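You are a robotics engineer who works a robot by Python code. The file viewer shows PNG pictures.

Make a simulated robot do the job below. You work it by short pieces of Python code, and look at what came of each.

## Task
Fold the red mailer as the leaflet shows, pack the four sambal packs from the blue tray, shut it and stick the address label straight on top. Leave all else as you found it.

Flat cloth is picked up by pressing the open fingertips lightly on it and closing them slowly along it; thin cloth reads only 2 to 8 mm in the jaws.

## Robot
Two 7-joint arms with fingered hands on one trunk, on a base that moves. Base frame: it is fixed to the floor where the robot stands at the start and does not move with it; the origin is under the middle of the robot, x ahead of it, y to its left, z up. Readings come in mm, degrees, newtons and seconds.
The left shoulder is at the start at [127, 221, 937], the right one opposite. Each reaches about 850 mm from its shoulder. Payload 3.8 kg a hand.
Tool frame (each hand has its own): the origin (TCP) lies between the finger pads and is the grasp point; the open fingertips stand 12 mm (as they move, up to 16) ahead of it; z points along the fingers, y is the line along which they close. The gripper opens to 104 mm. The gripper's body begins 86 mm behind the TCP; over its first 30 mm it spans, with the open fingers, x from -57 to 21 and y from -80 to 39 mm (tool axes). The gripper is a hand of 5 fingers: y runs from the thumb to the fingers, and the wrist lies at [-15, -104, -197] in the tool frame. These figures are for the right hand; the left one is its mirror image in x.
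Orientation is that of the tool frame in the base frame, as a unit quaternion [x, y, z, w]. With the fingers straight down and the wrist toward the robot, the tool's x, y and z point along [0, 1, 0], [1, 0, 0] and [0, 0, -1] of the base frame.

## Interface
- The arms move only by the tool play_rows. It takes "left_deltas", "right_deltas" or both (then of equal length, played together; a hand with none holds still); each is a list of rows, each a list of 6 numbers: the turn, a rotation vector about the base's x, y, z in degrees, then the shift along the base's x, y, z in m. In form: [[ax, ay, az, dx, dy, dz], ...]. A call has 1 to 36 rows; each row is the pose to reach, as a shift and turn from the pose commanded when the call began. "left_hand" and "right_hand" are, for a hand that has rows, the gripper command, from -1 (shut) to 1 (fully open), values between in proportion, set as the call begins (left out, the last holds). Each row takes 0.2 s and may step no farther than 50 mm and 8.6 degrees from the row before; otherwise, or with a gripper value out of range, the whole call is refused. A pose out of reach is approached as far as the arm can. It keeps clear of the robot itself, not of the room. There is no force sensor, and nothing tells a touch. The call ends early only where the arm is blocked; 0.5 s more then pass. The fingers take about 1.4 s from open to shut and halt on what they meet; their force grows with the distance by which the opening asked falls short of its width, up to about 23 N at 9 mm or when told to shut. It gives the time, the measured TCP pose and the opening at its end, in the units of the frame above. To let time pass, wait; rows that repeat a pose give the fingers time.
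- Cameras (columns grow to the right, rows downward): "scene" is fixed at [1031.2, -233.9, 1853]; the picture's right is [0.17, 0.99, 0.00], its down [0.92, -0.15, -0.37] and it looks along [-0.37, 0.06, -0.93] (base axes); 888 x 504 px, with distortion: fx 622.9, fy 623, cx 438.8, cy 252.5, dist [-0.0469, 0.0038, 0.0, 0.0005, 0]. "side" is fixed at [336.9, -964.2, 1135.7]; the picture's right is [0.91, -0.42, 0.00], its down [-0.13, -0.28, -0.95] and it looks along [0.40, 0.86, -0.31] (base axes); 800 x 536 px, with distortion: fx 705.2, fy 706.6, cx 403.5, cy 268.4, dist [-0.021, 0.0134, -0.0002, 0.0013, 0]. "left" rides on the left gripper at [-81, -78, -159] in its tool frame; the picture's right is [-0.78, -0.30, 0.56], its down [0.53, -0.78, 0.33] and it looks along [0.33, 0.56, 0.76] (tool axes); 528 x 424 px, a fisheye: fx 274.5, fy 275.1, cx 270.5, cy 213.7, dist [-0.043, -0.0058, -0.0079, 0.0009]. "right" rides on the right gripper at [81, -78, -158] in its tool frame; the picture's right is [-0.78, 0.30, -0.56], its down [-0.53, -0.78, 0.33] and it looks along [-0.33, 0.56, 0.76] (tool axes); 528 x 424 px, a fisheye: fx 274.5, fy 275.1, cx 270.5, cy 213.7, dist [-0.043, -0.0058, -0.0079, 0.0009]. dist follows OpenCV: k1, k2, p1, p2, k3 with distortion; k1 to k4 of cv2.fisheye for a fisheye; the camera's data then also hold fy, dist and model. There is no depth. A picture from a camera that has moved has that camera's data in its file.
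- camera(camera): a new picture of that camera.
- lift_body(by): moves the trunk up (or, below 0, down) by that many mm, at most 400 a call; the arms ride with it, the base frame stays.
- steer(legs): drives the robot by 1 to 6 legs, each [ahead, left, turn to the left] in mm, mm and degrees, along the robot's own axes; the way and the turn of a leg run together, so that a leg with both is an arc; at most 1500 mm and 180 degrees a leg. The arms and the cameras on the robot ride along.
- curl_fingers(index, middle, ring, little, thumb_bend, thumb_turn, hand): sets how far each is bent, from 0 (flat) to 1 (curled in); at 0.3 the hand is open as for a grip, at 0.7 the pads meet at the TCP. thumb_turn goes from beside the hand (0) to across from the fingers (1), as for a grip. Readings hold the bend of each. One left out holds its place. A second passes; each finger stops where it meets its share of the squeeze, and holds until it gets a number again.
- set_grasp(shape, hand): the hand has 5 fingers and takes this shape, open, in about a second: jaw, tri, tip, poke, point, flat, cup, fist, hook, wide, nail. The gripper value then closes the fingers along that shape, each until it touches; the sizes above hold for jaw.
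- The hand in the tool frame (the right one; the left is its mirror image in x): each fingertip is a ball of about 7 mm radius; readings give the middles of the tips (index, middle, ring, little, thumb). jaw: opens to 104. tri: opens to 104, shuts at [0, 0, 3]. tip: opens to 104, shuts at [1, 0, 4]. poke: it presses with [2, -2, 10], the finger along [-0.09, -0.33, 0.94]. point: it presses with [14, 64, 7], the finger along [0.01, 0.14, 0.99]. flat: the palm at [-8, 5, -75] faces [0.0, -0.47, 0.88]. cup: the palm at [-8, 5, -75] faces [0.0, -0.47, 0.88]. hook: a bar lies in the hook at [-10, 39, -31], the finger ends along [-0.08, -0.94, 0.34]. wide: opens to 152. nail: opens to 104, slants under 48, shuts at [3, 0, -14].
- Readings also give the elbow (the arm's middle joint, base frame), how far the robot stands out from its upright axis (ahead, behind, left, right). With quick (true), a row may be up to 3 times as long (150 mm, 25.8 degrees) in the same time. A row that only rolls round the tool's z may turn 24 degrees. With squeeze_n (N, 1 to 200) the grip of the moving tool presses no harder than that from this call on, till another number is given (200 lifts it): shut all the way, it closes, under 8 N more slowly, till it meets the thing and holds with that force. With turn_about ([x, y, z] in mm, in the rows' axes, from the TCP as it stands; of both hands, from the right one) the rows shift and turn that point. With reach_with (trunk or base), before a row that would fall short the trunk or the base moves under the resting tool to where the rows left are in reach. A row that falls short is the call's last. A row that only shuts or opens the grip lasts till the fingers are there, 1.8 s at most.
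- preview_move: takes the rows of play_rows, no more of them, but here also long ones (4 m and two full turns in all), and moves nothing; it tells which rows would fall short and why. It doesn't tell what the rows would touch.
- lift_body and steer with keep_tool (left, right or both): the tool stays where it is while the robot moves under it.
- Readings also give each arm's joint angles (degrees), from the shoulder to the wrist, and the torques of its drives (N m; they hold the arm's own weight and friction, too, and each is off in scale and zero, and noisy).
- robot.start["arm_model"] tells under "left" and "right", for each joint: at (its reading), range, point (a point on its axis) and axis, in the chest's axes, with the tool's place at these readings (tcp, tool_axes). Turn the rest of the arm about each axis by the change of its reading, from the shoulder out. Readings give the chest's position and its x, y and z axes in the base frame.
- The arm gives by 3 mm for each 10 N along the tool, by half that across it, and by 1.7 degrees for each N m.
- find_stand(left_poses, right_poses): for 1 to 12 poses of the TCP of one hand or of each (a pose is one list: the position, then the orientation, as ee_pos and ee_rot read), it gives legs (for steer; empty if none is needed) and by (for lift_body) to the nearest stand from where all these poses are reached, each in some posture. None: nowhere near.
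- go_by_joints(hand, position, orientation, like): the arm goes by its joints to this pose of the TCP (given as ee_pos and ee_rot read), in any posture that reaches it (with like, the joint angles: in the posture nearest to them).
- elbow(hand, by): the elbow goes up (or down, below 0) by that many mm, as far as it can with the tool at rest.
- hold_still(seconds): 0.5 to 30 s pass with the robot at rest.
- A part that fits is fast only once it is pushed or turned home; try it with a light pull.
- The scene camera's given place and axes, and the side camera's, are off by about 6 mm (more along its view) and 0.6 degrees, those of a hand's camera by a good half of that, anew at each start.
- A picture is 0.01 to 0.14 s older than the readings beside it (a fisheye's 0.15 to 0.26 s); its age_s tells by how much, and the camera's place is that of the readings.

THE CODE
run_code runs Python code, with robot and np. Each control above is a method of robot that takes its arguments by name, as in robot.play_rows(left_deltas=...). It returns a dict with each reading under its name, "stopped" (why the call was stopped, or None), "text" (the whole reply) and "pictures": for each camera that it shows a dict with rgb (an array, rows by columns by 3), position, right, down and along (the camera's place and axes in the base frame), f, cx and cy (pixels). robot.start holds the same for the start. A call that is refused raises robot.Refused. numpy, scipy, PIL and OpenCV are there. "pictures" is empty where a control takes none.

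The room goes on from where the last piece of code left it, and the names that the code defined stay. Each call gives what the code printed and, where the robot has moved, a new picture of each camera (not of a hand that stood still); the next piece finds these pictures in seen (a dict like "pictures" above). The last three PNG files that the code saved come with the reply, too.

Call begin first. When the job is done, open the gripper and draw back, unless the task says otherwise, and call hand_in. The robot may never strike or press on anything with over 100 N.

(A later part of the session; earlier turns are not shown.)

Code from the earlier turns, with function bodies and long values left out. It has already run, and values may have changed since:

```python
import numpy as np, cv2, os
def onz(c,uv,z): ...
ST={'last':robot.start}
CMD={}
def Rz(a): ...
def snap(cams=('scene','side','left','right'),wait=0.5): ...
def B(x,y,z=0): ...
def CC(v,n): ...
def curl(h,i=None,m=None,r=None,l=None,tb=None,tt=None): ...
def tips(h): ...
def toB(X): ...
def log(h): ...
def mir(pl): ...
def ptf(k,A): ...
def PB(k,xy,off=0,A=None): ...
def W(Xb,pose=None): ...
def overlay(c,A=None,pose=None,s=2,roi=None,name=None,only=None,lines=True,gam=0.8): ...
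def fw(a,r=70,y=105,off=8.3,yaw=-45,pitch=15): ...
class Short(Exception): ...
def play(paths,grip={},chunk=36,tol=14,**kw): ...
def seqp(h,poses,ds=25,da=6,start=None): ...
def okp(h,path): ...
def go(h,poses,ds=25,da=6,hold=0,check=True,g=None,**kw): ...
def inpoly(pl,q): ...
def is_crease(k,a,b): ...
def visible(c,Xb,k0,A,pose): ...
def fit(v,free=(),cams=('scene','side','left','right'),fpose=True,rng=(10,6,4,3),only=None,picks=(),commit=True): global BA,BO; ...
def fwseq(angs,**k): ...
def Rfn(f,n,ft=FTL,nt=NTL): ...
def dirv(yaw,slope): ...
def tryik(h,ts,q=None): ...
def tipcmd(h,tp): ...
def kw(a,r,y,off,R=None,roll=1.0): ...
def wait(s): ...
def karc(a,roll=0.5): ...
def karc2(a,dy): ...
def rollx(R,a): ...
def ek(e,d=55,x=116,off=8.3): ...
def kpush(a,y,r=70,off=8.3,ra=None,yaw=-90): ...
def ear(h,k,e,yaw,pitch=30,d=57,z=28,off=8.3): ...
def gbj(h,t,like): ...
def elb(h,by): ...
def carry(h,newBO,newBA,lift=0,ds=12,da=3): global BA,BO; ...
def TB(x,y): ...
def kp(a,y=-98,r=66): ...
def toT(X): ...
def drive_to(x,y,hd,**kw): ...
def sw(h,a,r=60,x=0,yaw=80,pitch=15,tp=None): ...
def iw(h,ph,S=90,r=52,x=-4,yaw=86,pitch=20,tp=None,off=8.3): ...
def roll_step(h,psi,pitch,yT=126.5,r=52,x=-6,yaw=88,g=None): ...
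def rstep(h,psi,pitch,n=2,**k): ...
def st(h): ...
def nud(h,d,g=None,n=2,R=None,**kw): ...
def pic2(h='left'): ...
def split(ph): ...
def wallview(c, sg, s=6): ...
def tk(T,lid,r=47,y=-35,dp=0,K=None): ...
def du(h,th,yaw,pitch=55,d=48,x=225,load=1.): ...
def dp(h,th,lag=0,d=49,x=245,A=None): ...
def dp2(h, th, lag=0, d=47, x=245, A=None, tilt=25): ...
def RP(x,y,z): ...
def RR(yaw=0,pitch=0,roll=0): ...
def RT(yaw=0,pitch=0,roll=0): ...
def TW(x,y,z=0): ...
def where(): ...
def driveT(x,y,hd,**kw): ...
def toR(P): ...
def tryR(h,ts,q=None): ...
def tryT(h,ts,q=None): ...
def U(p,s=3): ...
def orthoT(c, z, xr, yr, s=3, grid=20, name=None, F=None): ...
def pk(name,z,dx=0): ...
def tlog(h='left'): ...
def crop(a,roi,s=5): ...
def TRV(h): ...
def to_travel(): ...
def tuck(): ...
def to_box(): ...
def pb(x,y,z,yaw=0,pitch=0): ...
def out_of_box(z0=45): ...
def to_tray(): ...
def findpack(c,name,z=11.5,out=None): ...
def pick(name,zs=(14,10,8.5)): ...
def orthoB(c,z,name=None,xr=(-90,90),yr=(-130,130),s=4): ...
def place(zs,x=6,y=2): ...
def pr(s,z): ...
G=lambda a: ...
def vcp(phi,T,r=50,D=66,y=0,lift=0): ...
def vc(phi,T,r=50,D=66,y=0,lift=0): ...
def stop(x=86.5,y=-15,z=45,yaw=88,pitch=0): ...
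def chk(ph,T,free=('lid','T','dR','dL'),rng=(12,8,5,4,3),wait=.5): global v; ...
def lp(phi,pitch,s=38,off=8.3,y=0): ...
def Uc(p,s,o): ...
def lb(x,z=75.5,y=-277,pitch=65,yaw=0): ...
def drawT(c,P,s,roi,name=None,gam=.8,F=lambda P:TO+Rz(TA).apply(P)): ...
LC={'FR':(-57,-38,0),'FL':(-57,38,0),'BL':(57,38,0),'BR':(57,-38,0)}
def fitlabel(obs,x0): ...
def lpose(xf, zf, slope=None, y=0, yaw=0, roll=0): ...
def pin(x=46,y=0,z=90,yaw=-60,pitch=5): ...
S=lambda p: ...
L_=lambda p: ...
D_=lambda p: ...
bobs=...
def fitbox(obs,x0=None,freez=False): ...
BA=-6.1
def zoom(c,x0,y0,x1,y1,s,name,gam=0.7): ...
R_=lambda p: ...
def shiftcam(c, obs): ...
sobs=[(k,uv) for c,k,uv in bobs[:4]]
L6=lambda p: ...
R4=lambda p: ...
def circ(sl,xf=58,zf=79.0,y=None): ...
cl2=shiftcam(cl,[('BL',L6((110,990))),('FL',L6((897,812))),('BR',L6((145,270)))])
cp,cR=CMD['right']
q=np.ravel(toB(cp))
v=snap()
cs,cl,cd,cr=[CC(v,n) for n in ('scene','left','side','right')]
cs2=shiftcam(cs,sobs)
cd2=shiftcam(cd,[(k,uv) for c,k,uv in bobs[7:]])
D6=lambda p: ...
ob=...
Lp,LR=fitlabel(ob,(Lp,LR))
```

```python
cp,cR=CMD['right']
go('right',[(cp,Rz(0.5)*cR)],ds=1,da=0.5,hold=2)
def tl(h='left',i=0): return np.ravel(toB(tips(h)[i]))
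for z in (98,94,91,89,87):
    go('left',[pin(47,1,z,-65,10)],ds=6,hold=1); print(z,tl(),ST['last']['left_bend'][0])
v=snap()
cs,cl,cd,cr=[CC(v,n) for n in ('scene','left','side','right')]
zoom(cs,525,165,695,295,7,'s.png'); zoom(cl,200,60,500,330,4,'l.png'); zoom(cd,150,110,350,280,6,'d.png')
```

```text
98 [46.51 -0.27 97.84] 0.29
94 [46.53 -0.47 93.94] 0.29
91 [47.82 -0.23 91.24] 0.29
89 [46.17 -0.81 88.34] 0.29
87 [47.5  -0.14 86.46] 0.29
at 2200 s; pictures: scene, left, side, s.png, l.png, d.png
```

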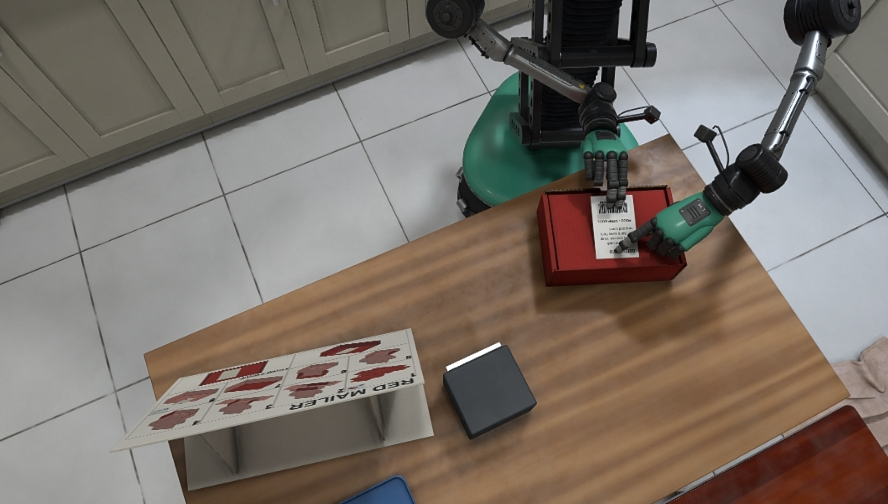

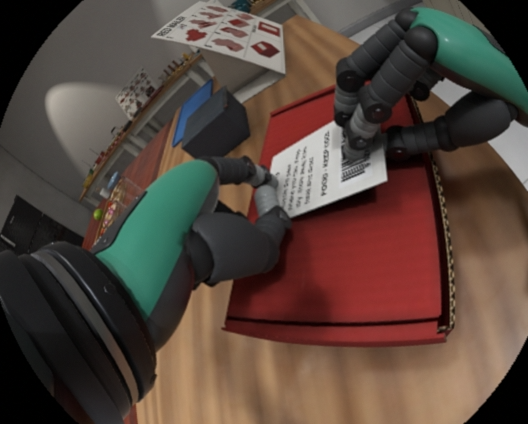

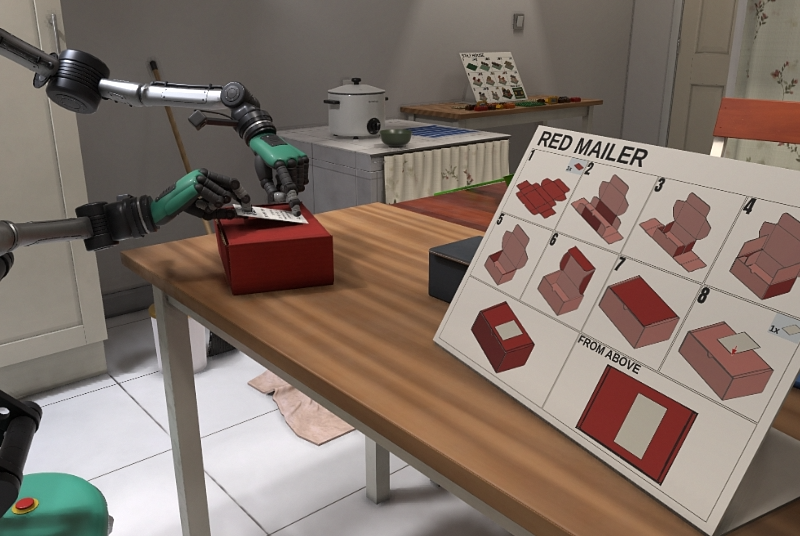

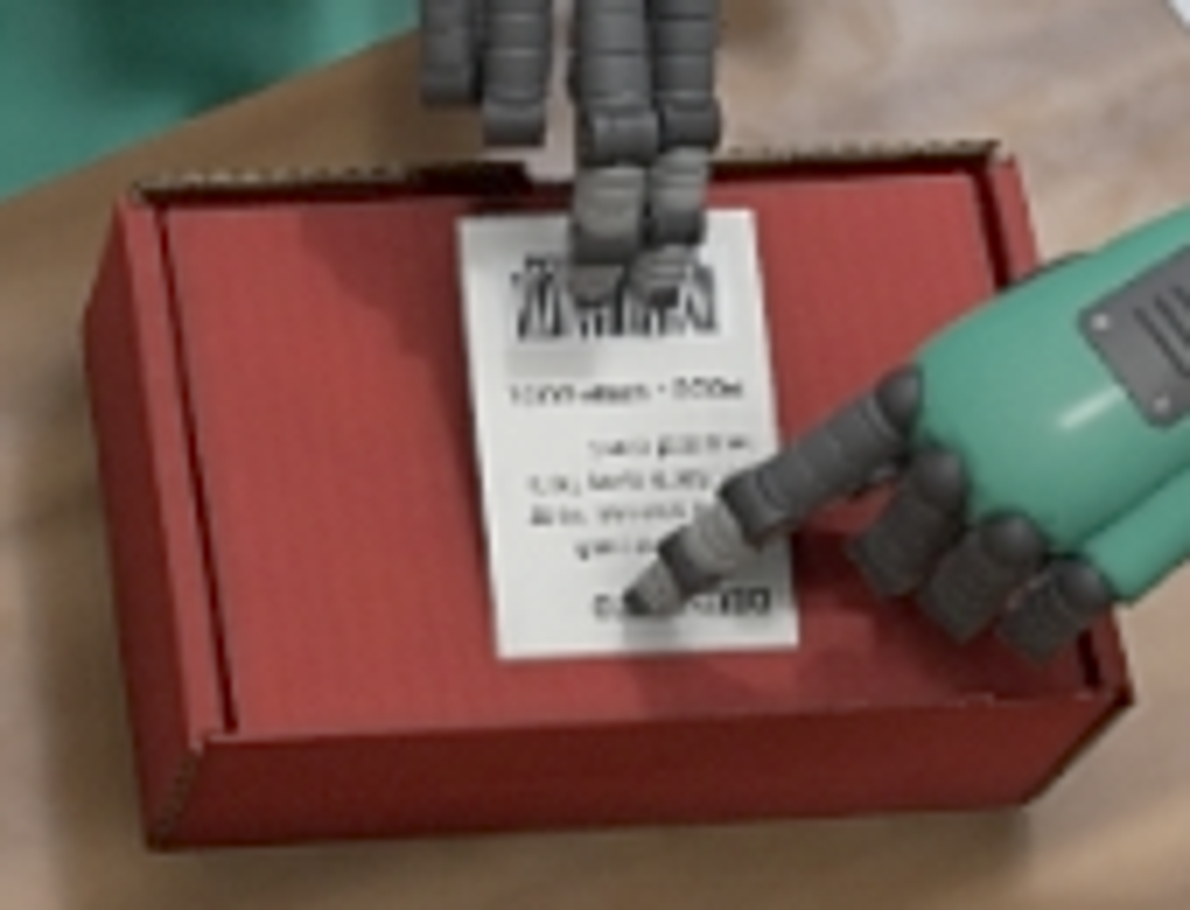

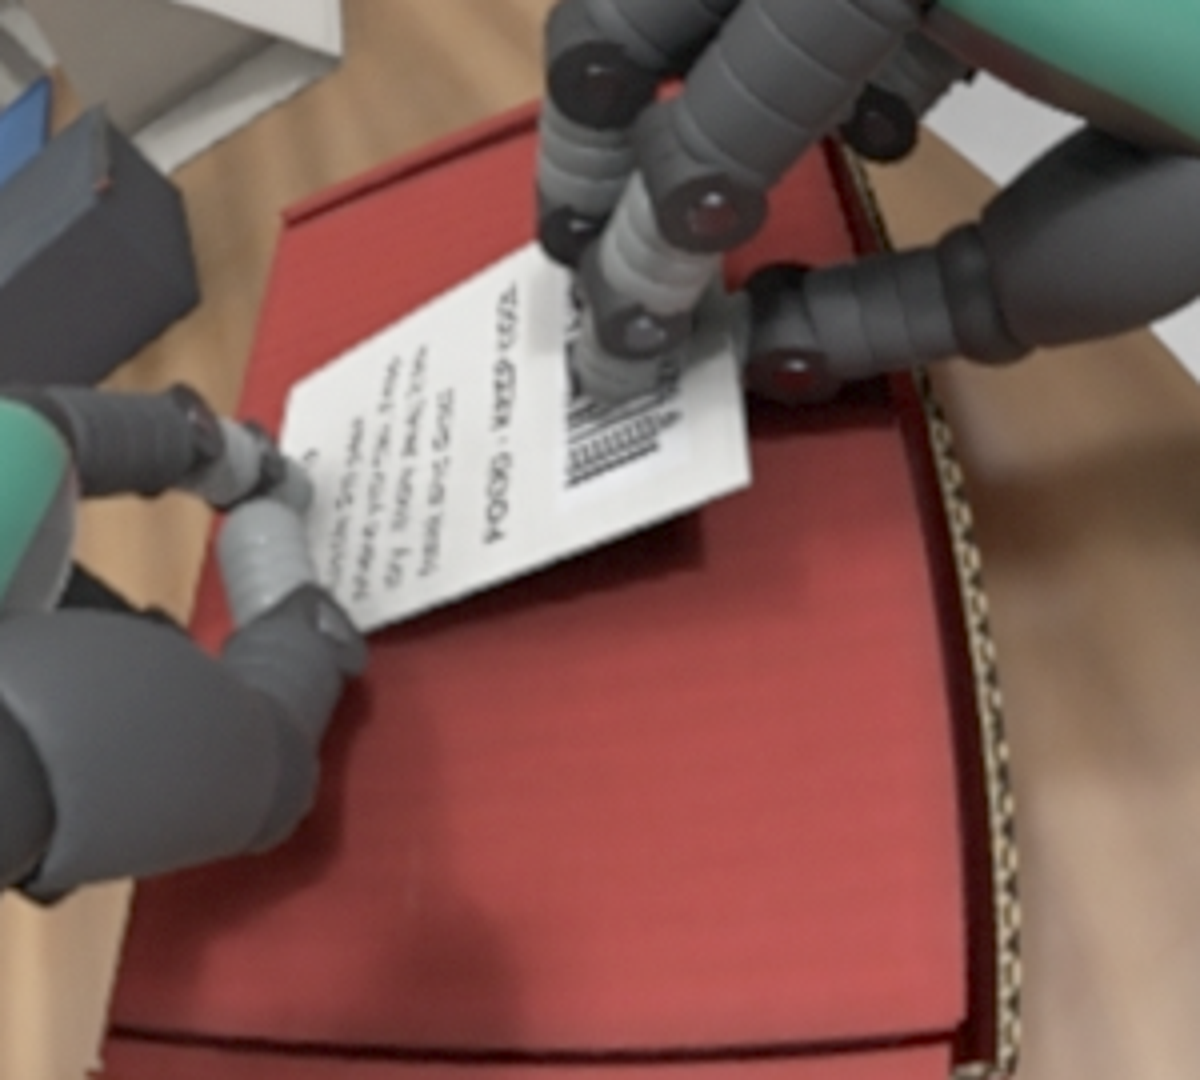

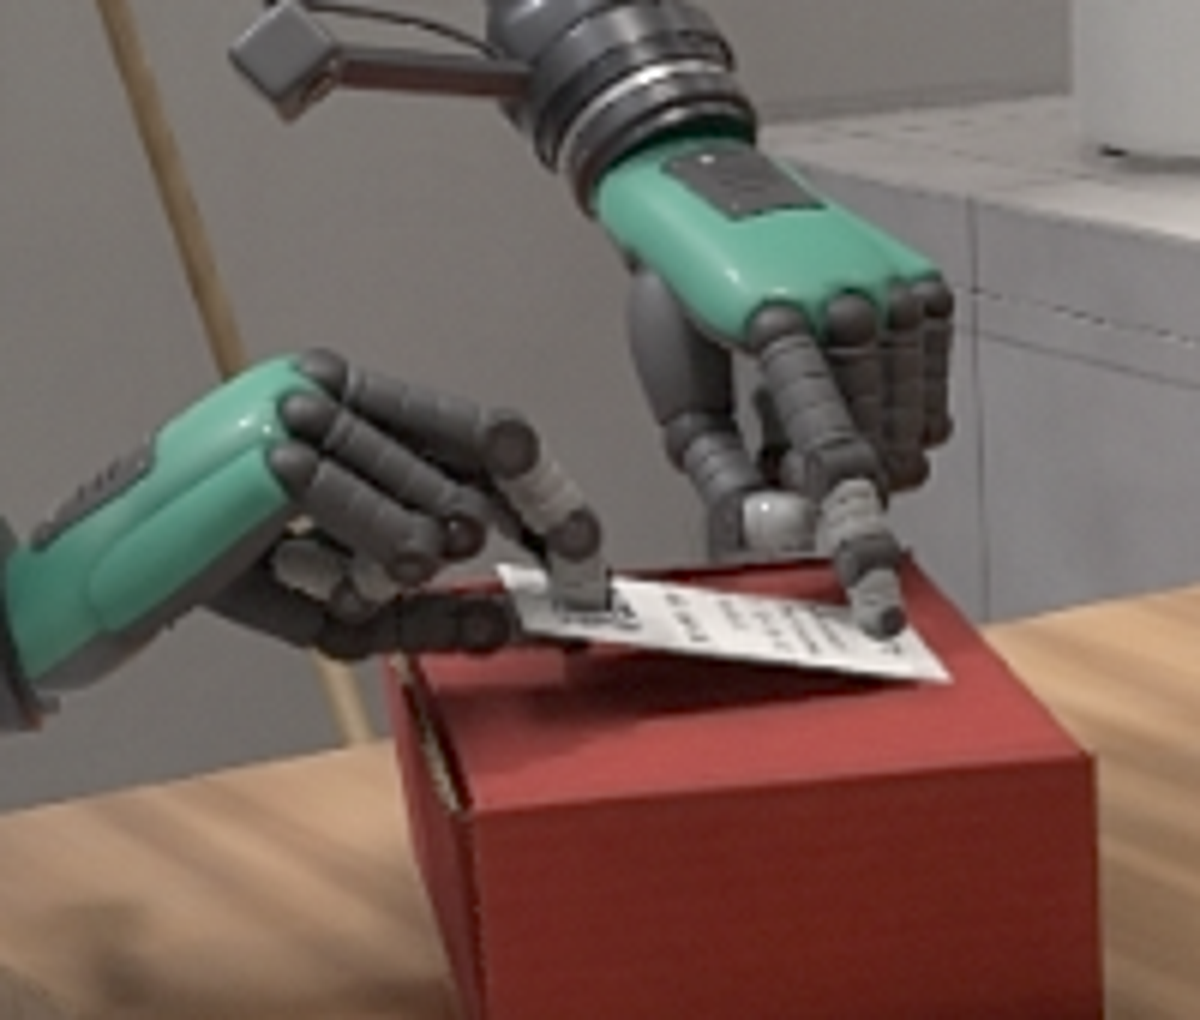

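```python
for z in (85.5,84,82.5):
    go('left',[pin(47,1,z,-65,10)],ds=6,hold=1)
    zz=[]
    for i in range(3):
        wait(0.5); zz.append(tl())
    print(z,np.mean(zz,0),ST['last']['left_bend'][0],ST['last']['left_fingertips'][0],ST['last']['left_joint torques'])
v=snap()
cs,cl,cd,cr=[CC(v,n) for n in ('scene','left','side','right')]
zoom(cs,525,165,695,295,7,'s.png'); zoom(cl,200,60,500,330,4,'l.png'); zoom(cd,150,110,350,280,6,'d.png')
```

```text
85.5 [48.65  0.23 86.94] 0.3 [-13.9, 61.9, -0.2] [10.73, -0.06, 8.22, 4.94, 0.13, 0.51, -0.03]
84 [47.57 -1.06 86.23] 0.29 [-13.8, 63.3, -0.3] [9.57, -0.34, 7.23, 4.61, 0.13, 0.21, -0.08]
82.5 [48.8  -0.2  85.85] 0.29 [-14.1, 62.9, -0.3] [9.17, 0.37, 6.62, 3.93, -0.1, 0.08, 0.01]
at 2207 s; pictures: scene, left, side, s.png, l.png, d.png
```

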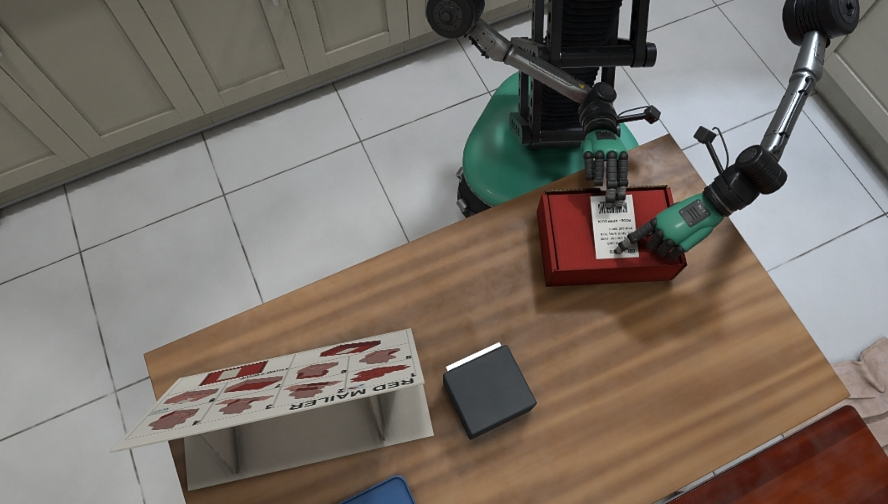

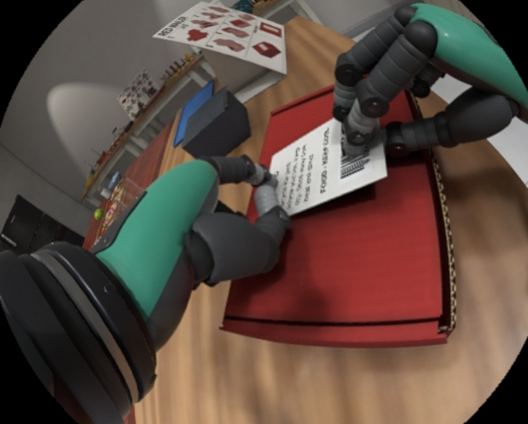

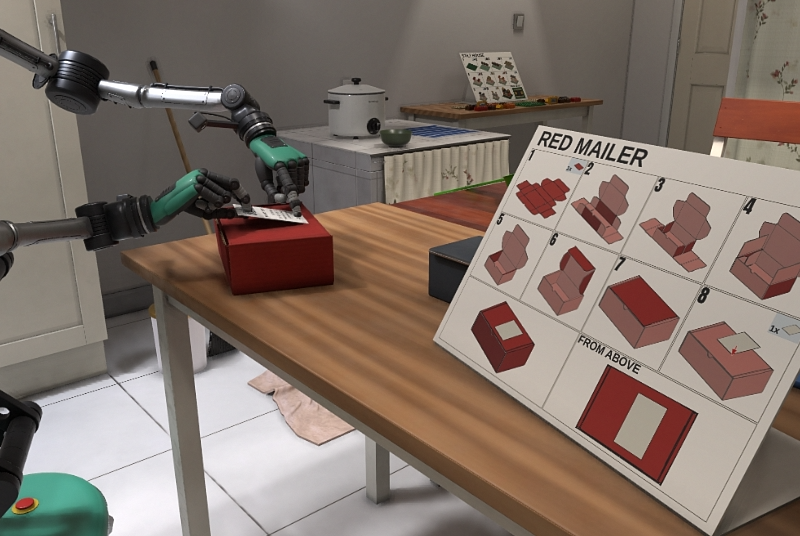

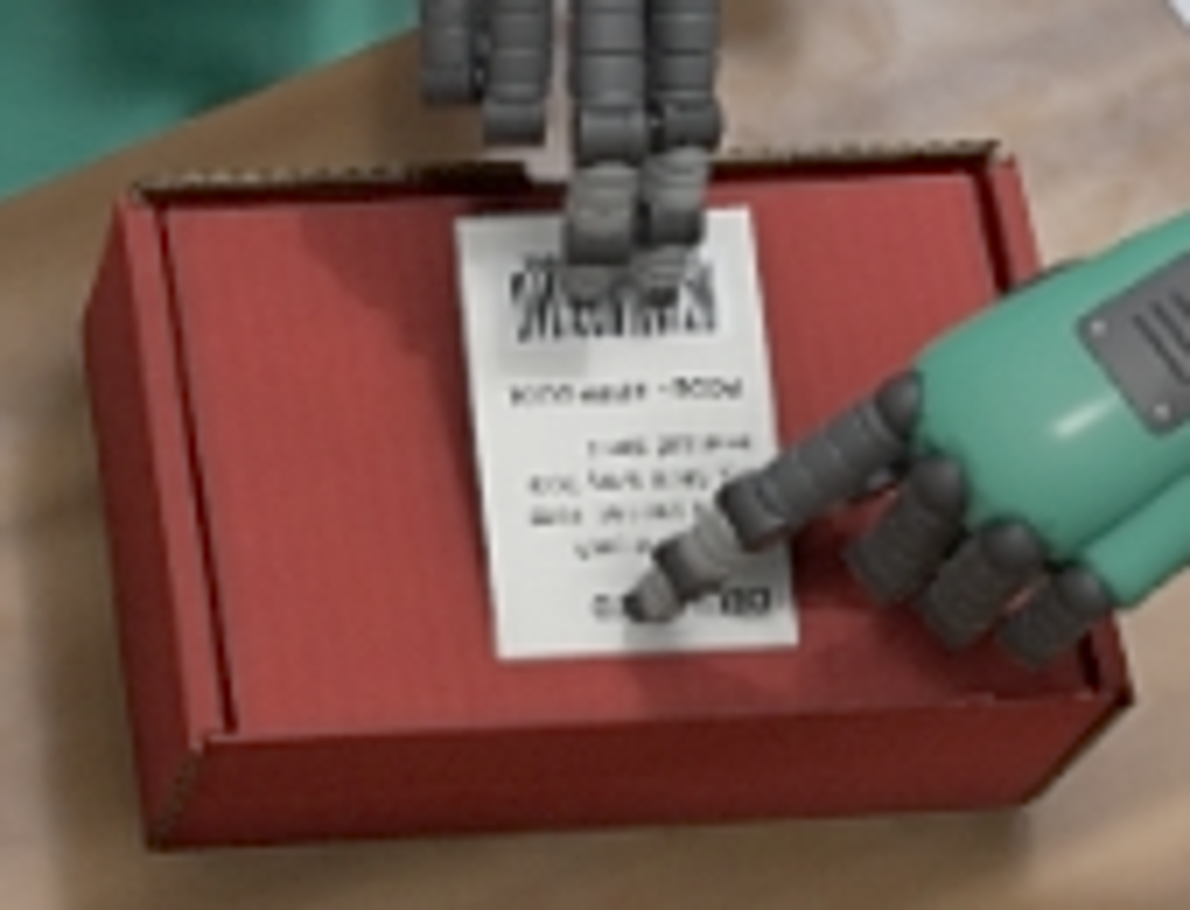

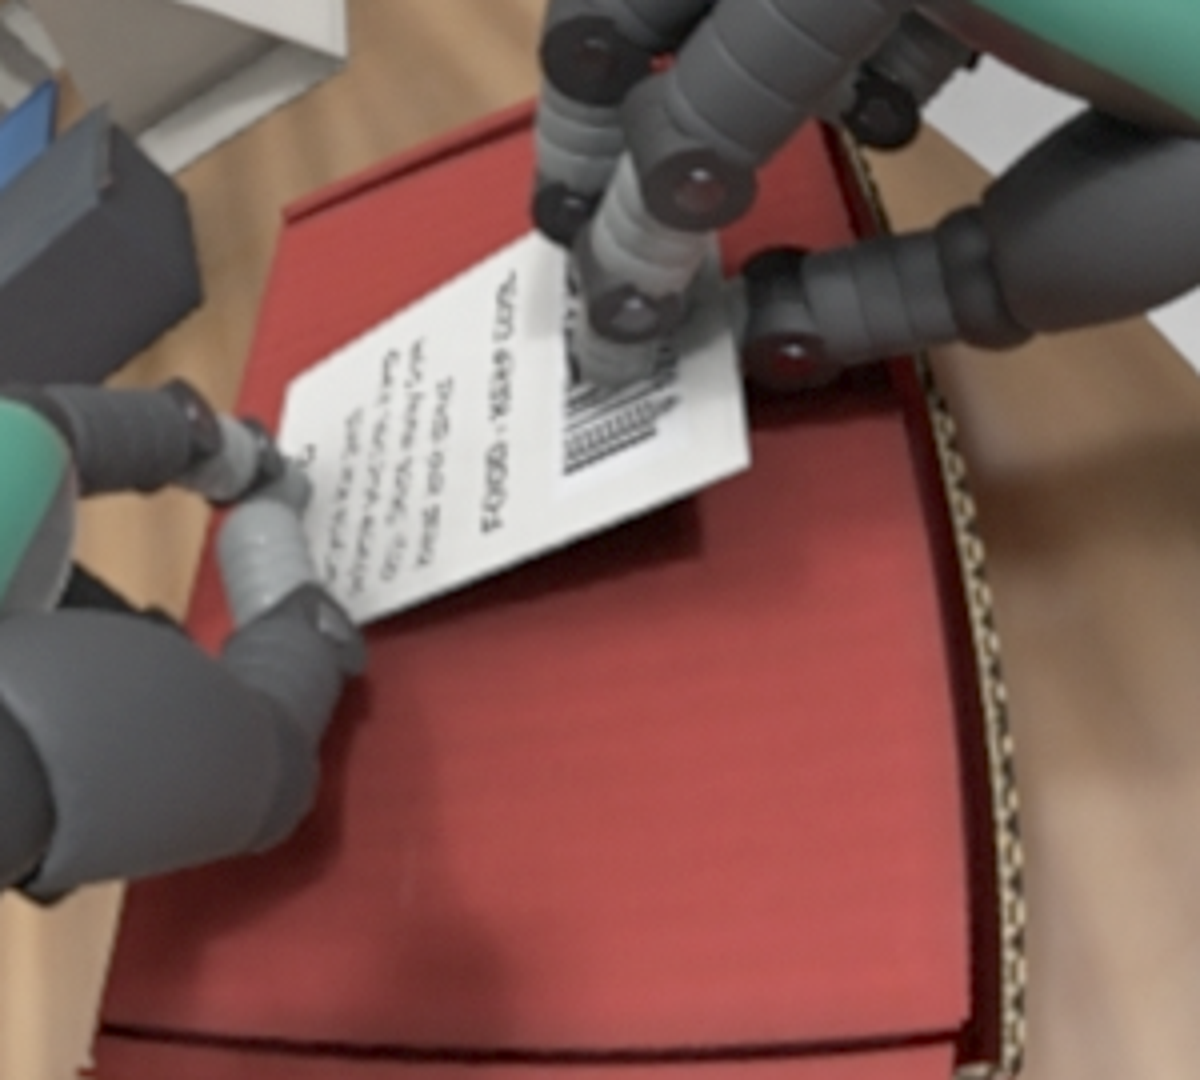

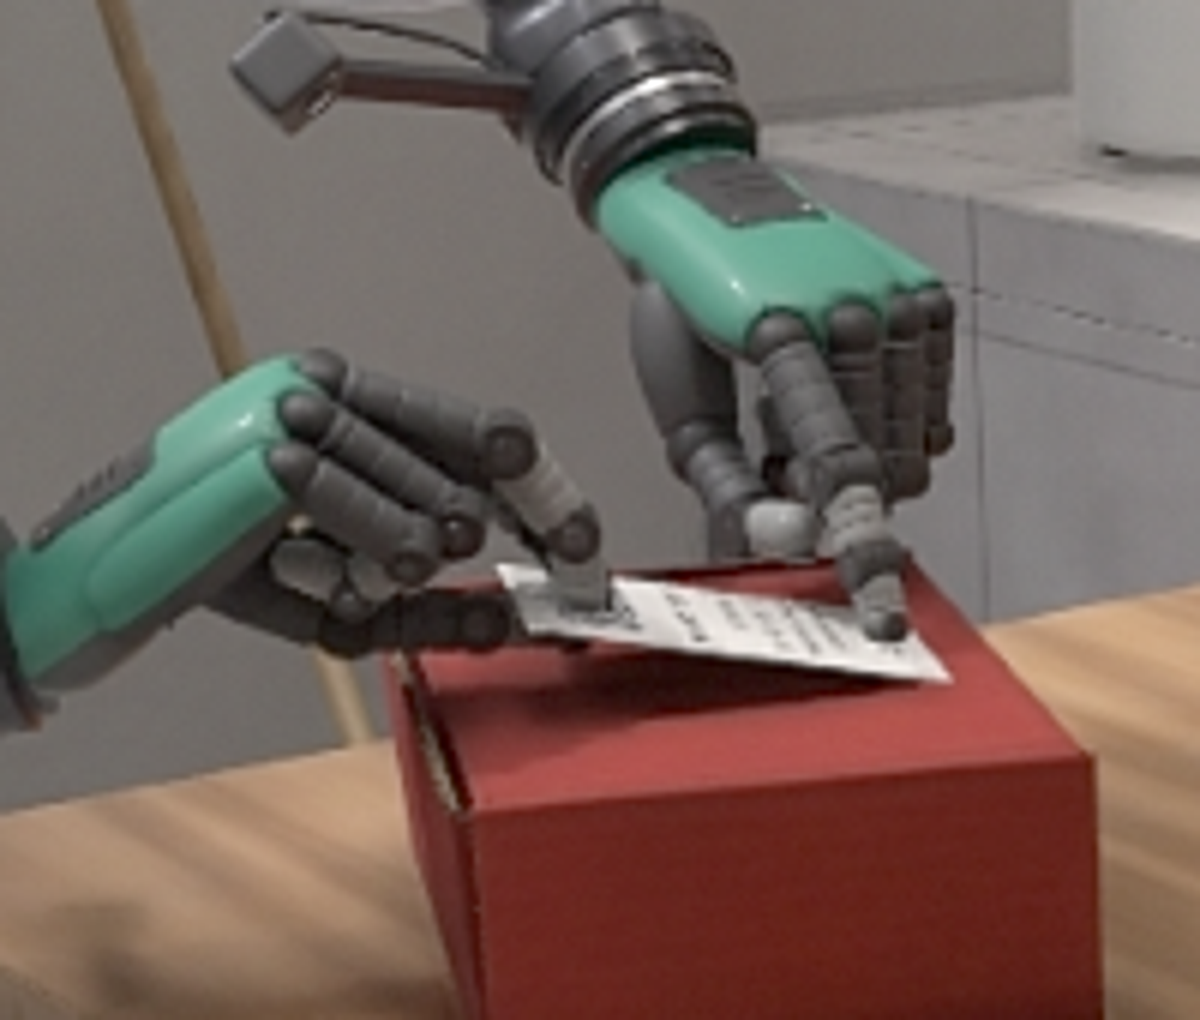

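```python
go('left',[pin(47,1,81.5,-65,10)],ds=6,hold=1)
curl('right',i=0.66,m=0.66)
print(ST['last']['right_bend'],[tl('right',i) for i in (0,1,4)])
curl('right',i=0.5,m=0.5)
print(ST['last']['right_bend'],[tl('right',i) for i in (0,1,4)],tl())
v=snap()
cs,cl,cd,cr=[CC(v,n) for n in ('scene','left','side','right')]
zoom(cs,525,165,695,295,7,'s.png'); zoom(cl,200,60,500,330,4,'l.png'); zoom(cd,150,110,350,280,6,'d.png')
```

```text
[0.68, 0.67, 1.0, 1.0, 0.7, 1.0] [array([-30.19,  10.42, 107.74]), array([-30.71, -10.09, 106.46]), array([-38.71,   0.7 ,  91.58])]
[0.6, 0.58, 1.0, 1.0, 0.72, 1.0] [array([-24.63,   4.08, 116.79]), array([-26.07, -11.89, 117.86]), array([-38.7 ,   0.6 ,  91.58])] [47.7   1.25 86.35]
at 2211 s; pictures: scene, right, left, side, s.png, l.png, d.png
```

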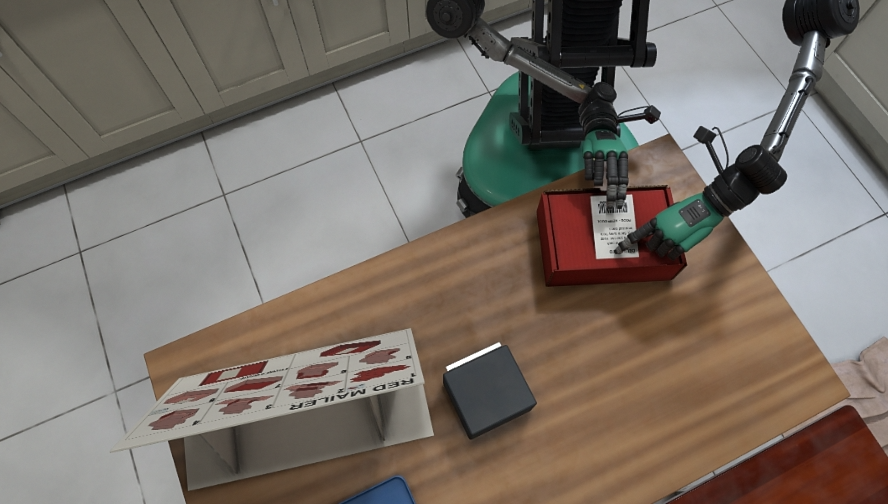

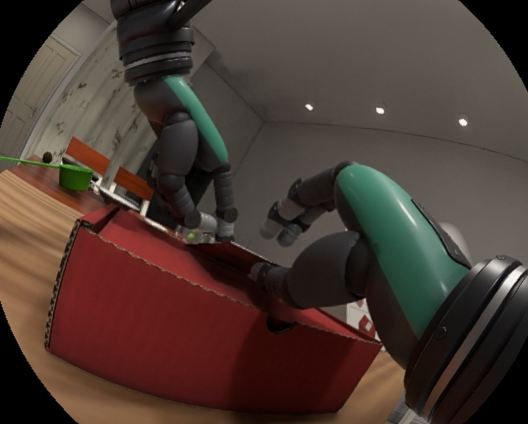

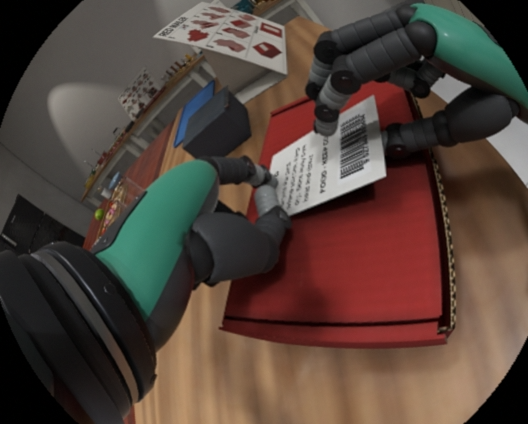

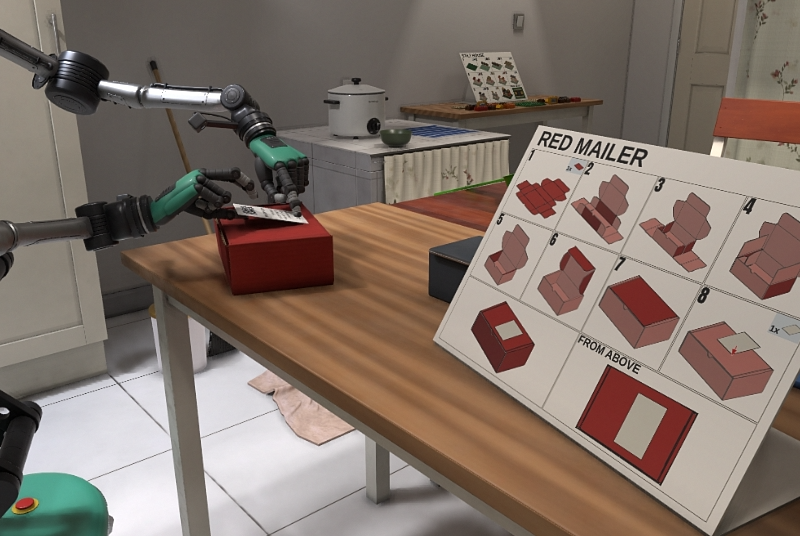

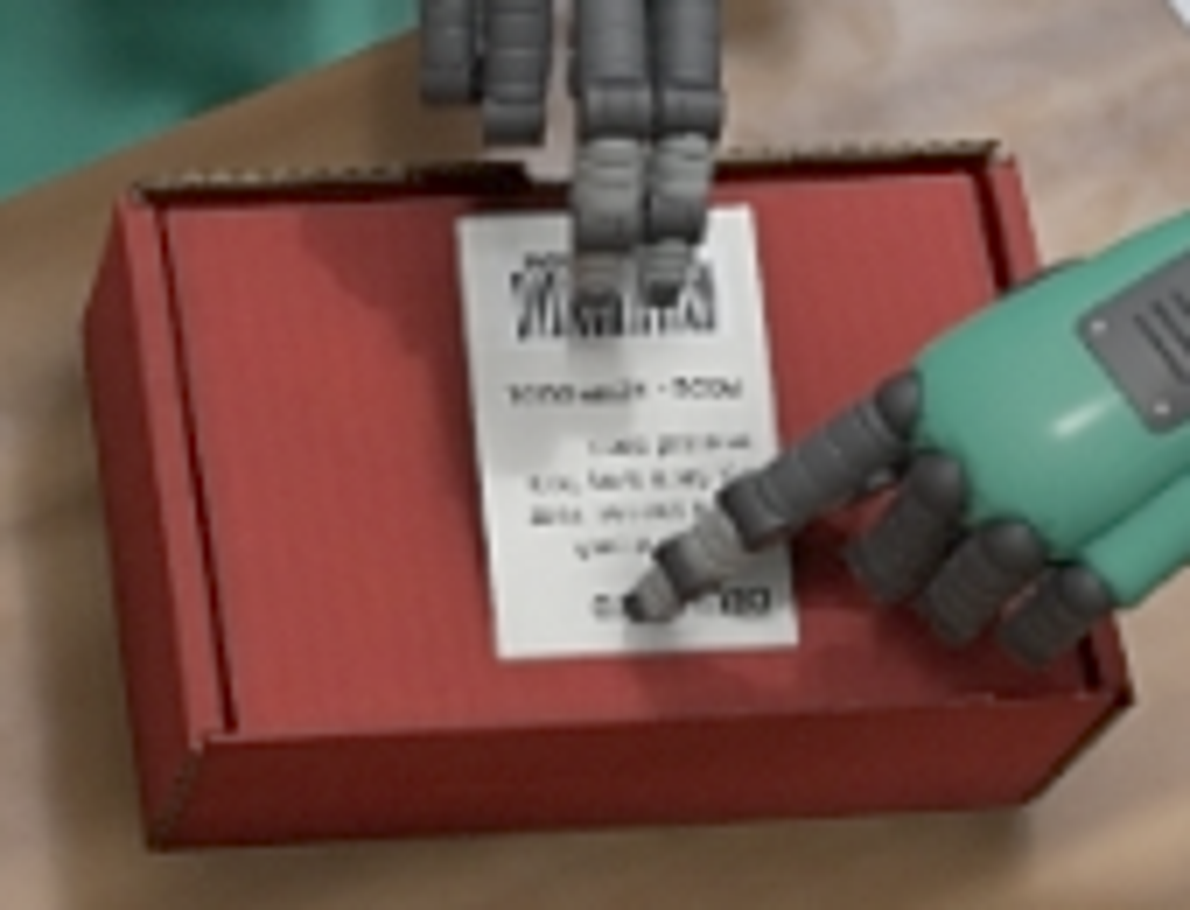

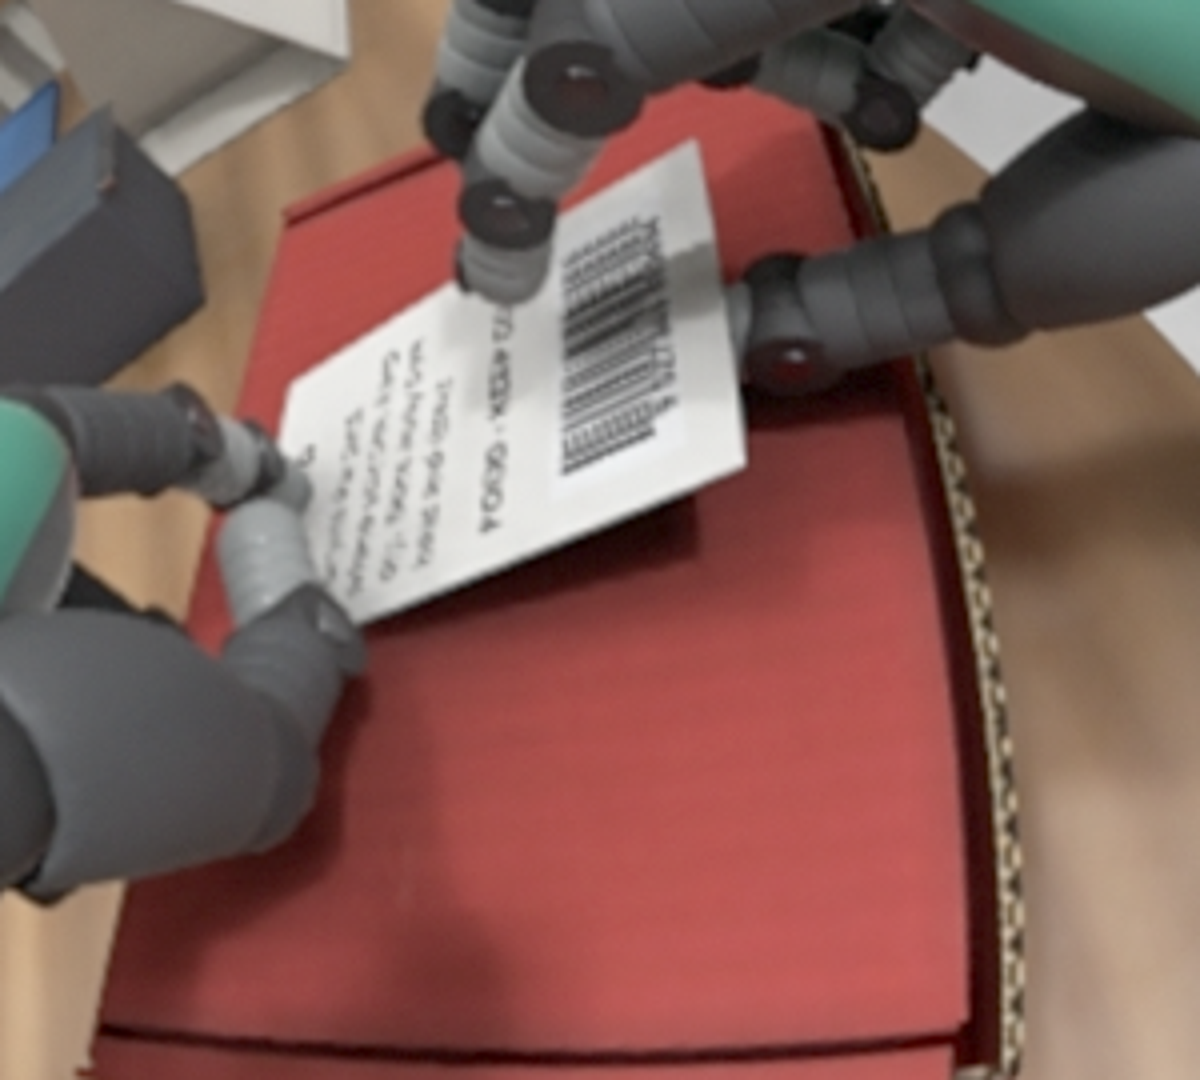

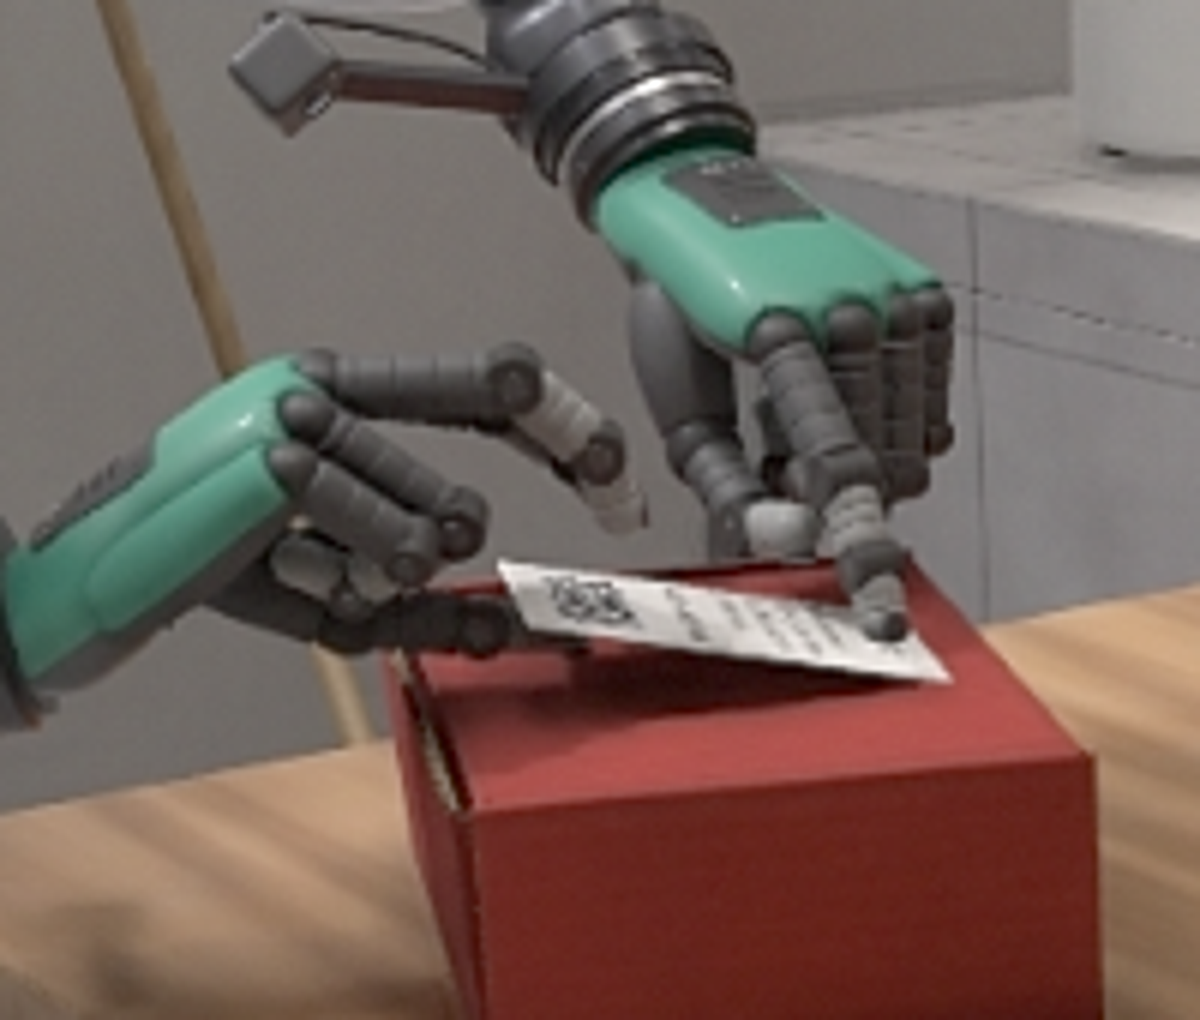

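```python
cp,cR=CMD['right']; q=np.ravel(toB(cp))
go('right',[(B(q[0]-12,q[1],q[2]-0.5),cR)],ds=2,hold=0)
print(tl('right',4),tl())
go('right',[(B(q[0]-36,q[1],q[2]-0.5),cR)],ds=1.5,hold=1)
print(tl('right',4),tl())
v=snap()
cs,cl,cd,cr=[CC(v,n) for n in ('scene','left','side','right')]
zoom(cs,525,165,695,295,7,'s.png'); zoom(cl,200,60,500,330,4,'l.png'); zoom(cd,150,110,350,280,6,'d.png')
```

```text
[-50.74  -0.58  92.18] [47.6   1.24 86.15]
[-75.84  -0.7   93.87] [46.12 -0.5  81.99]
at 2217 s; pictures: scene, right, side, s.png, l.png, d.png
```

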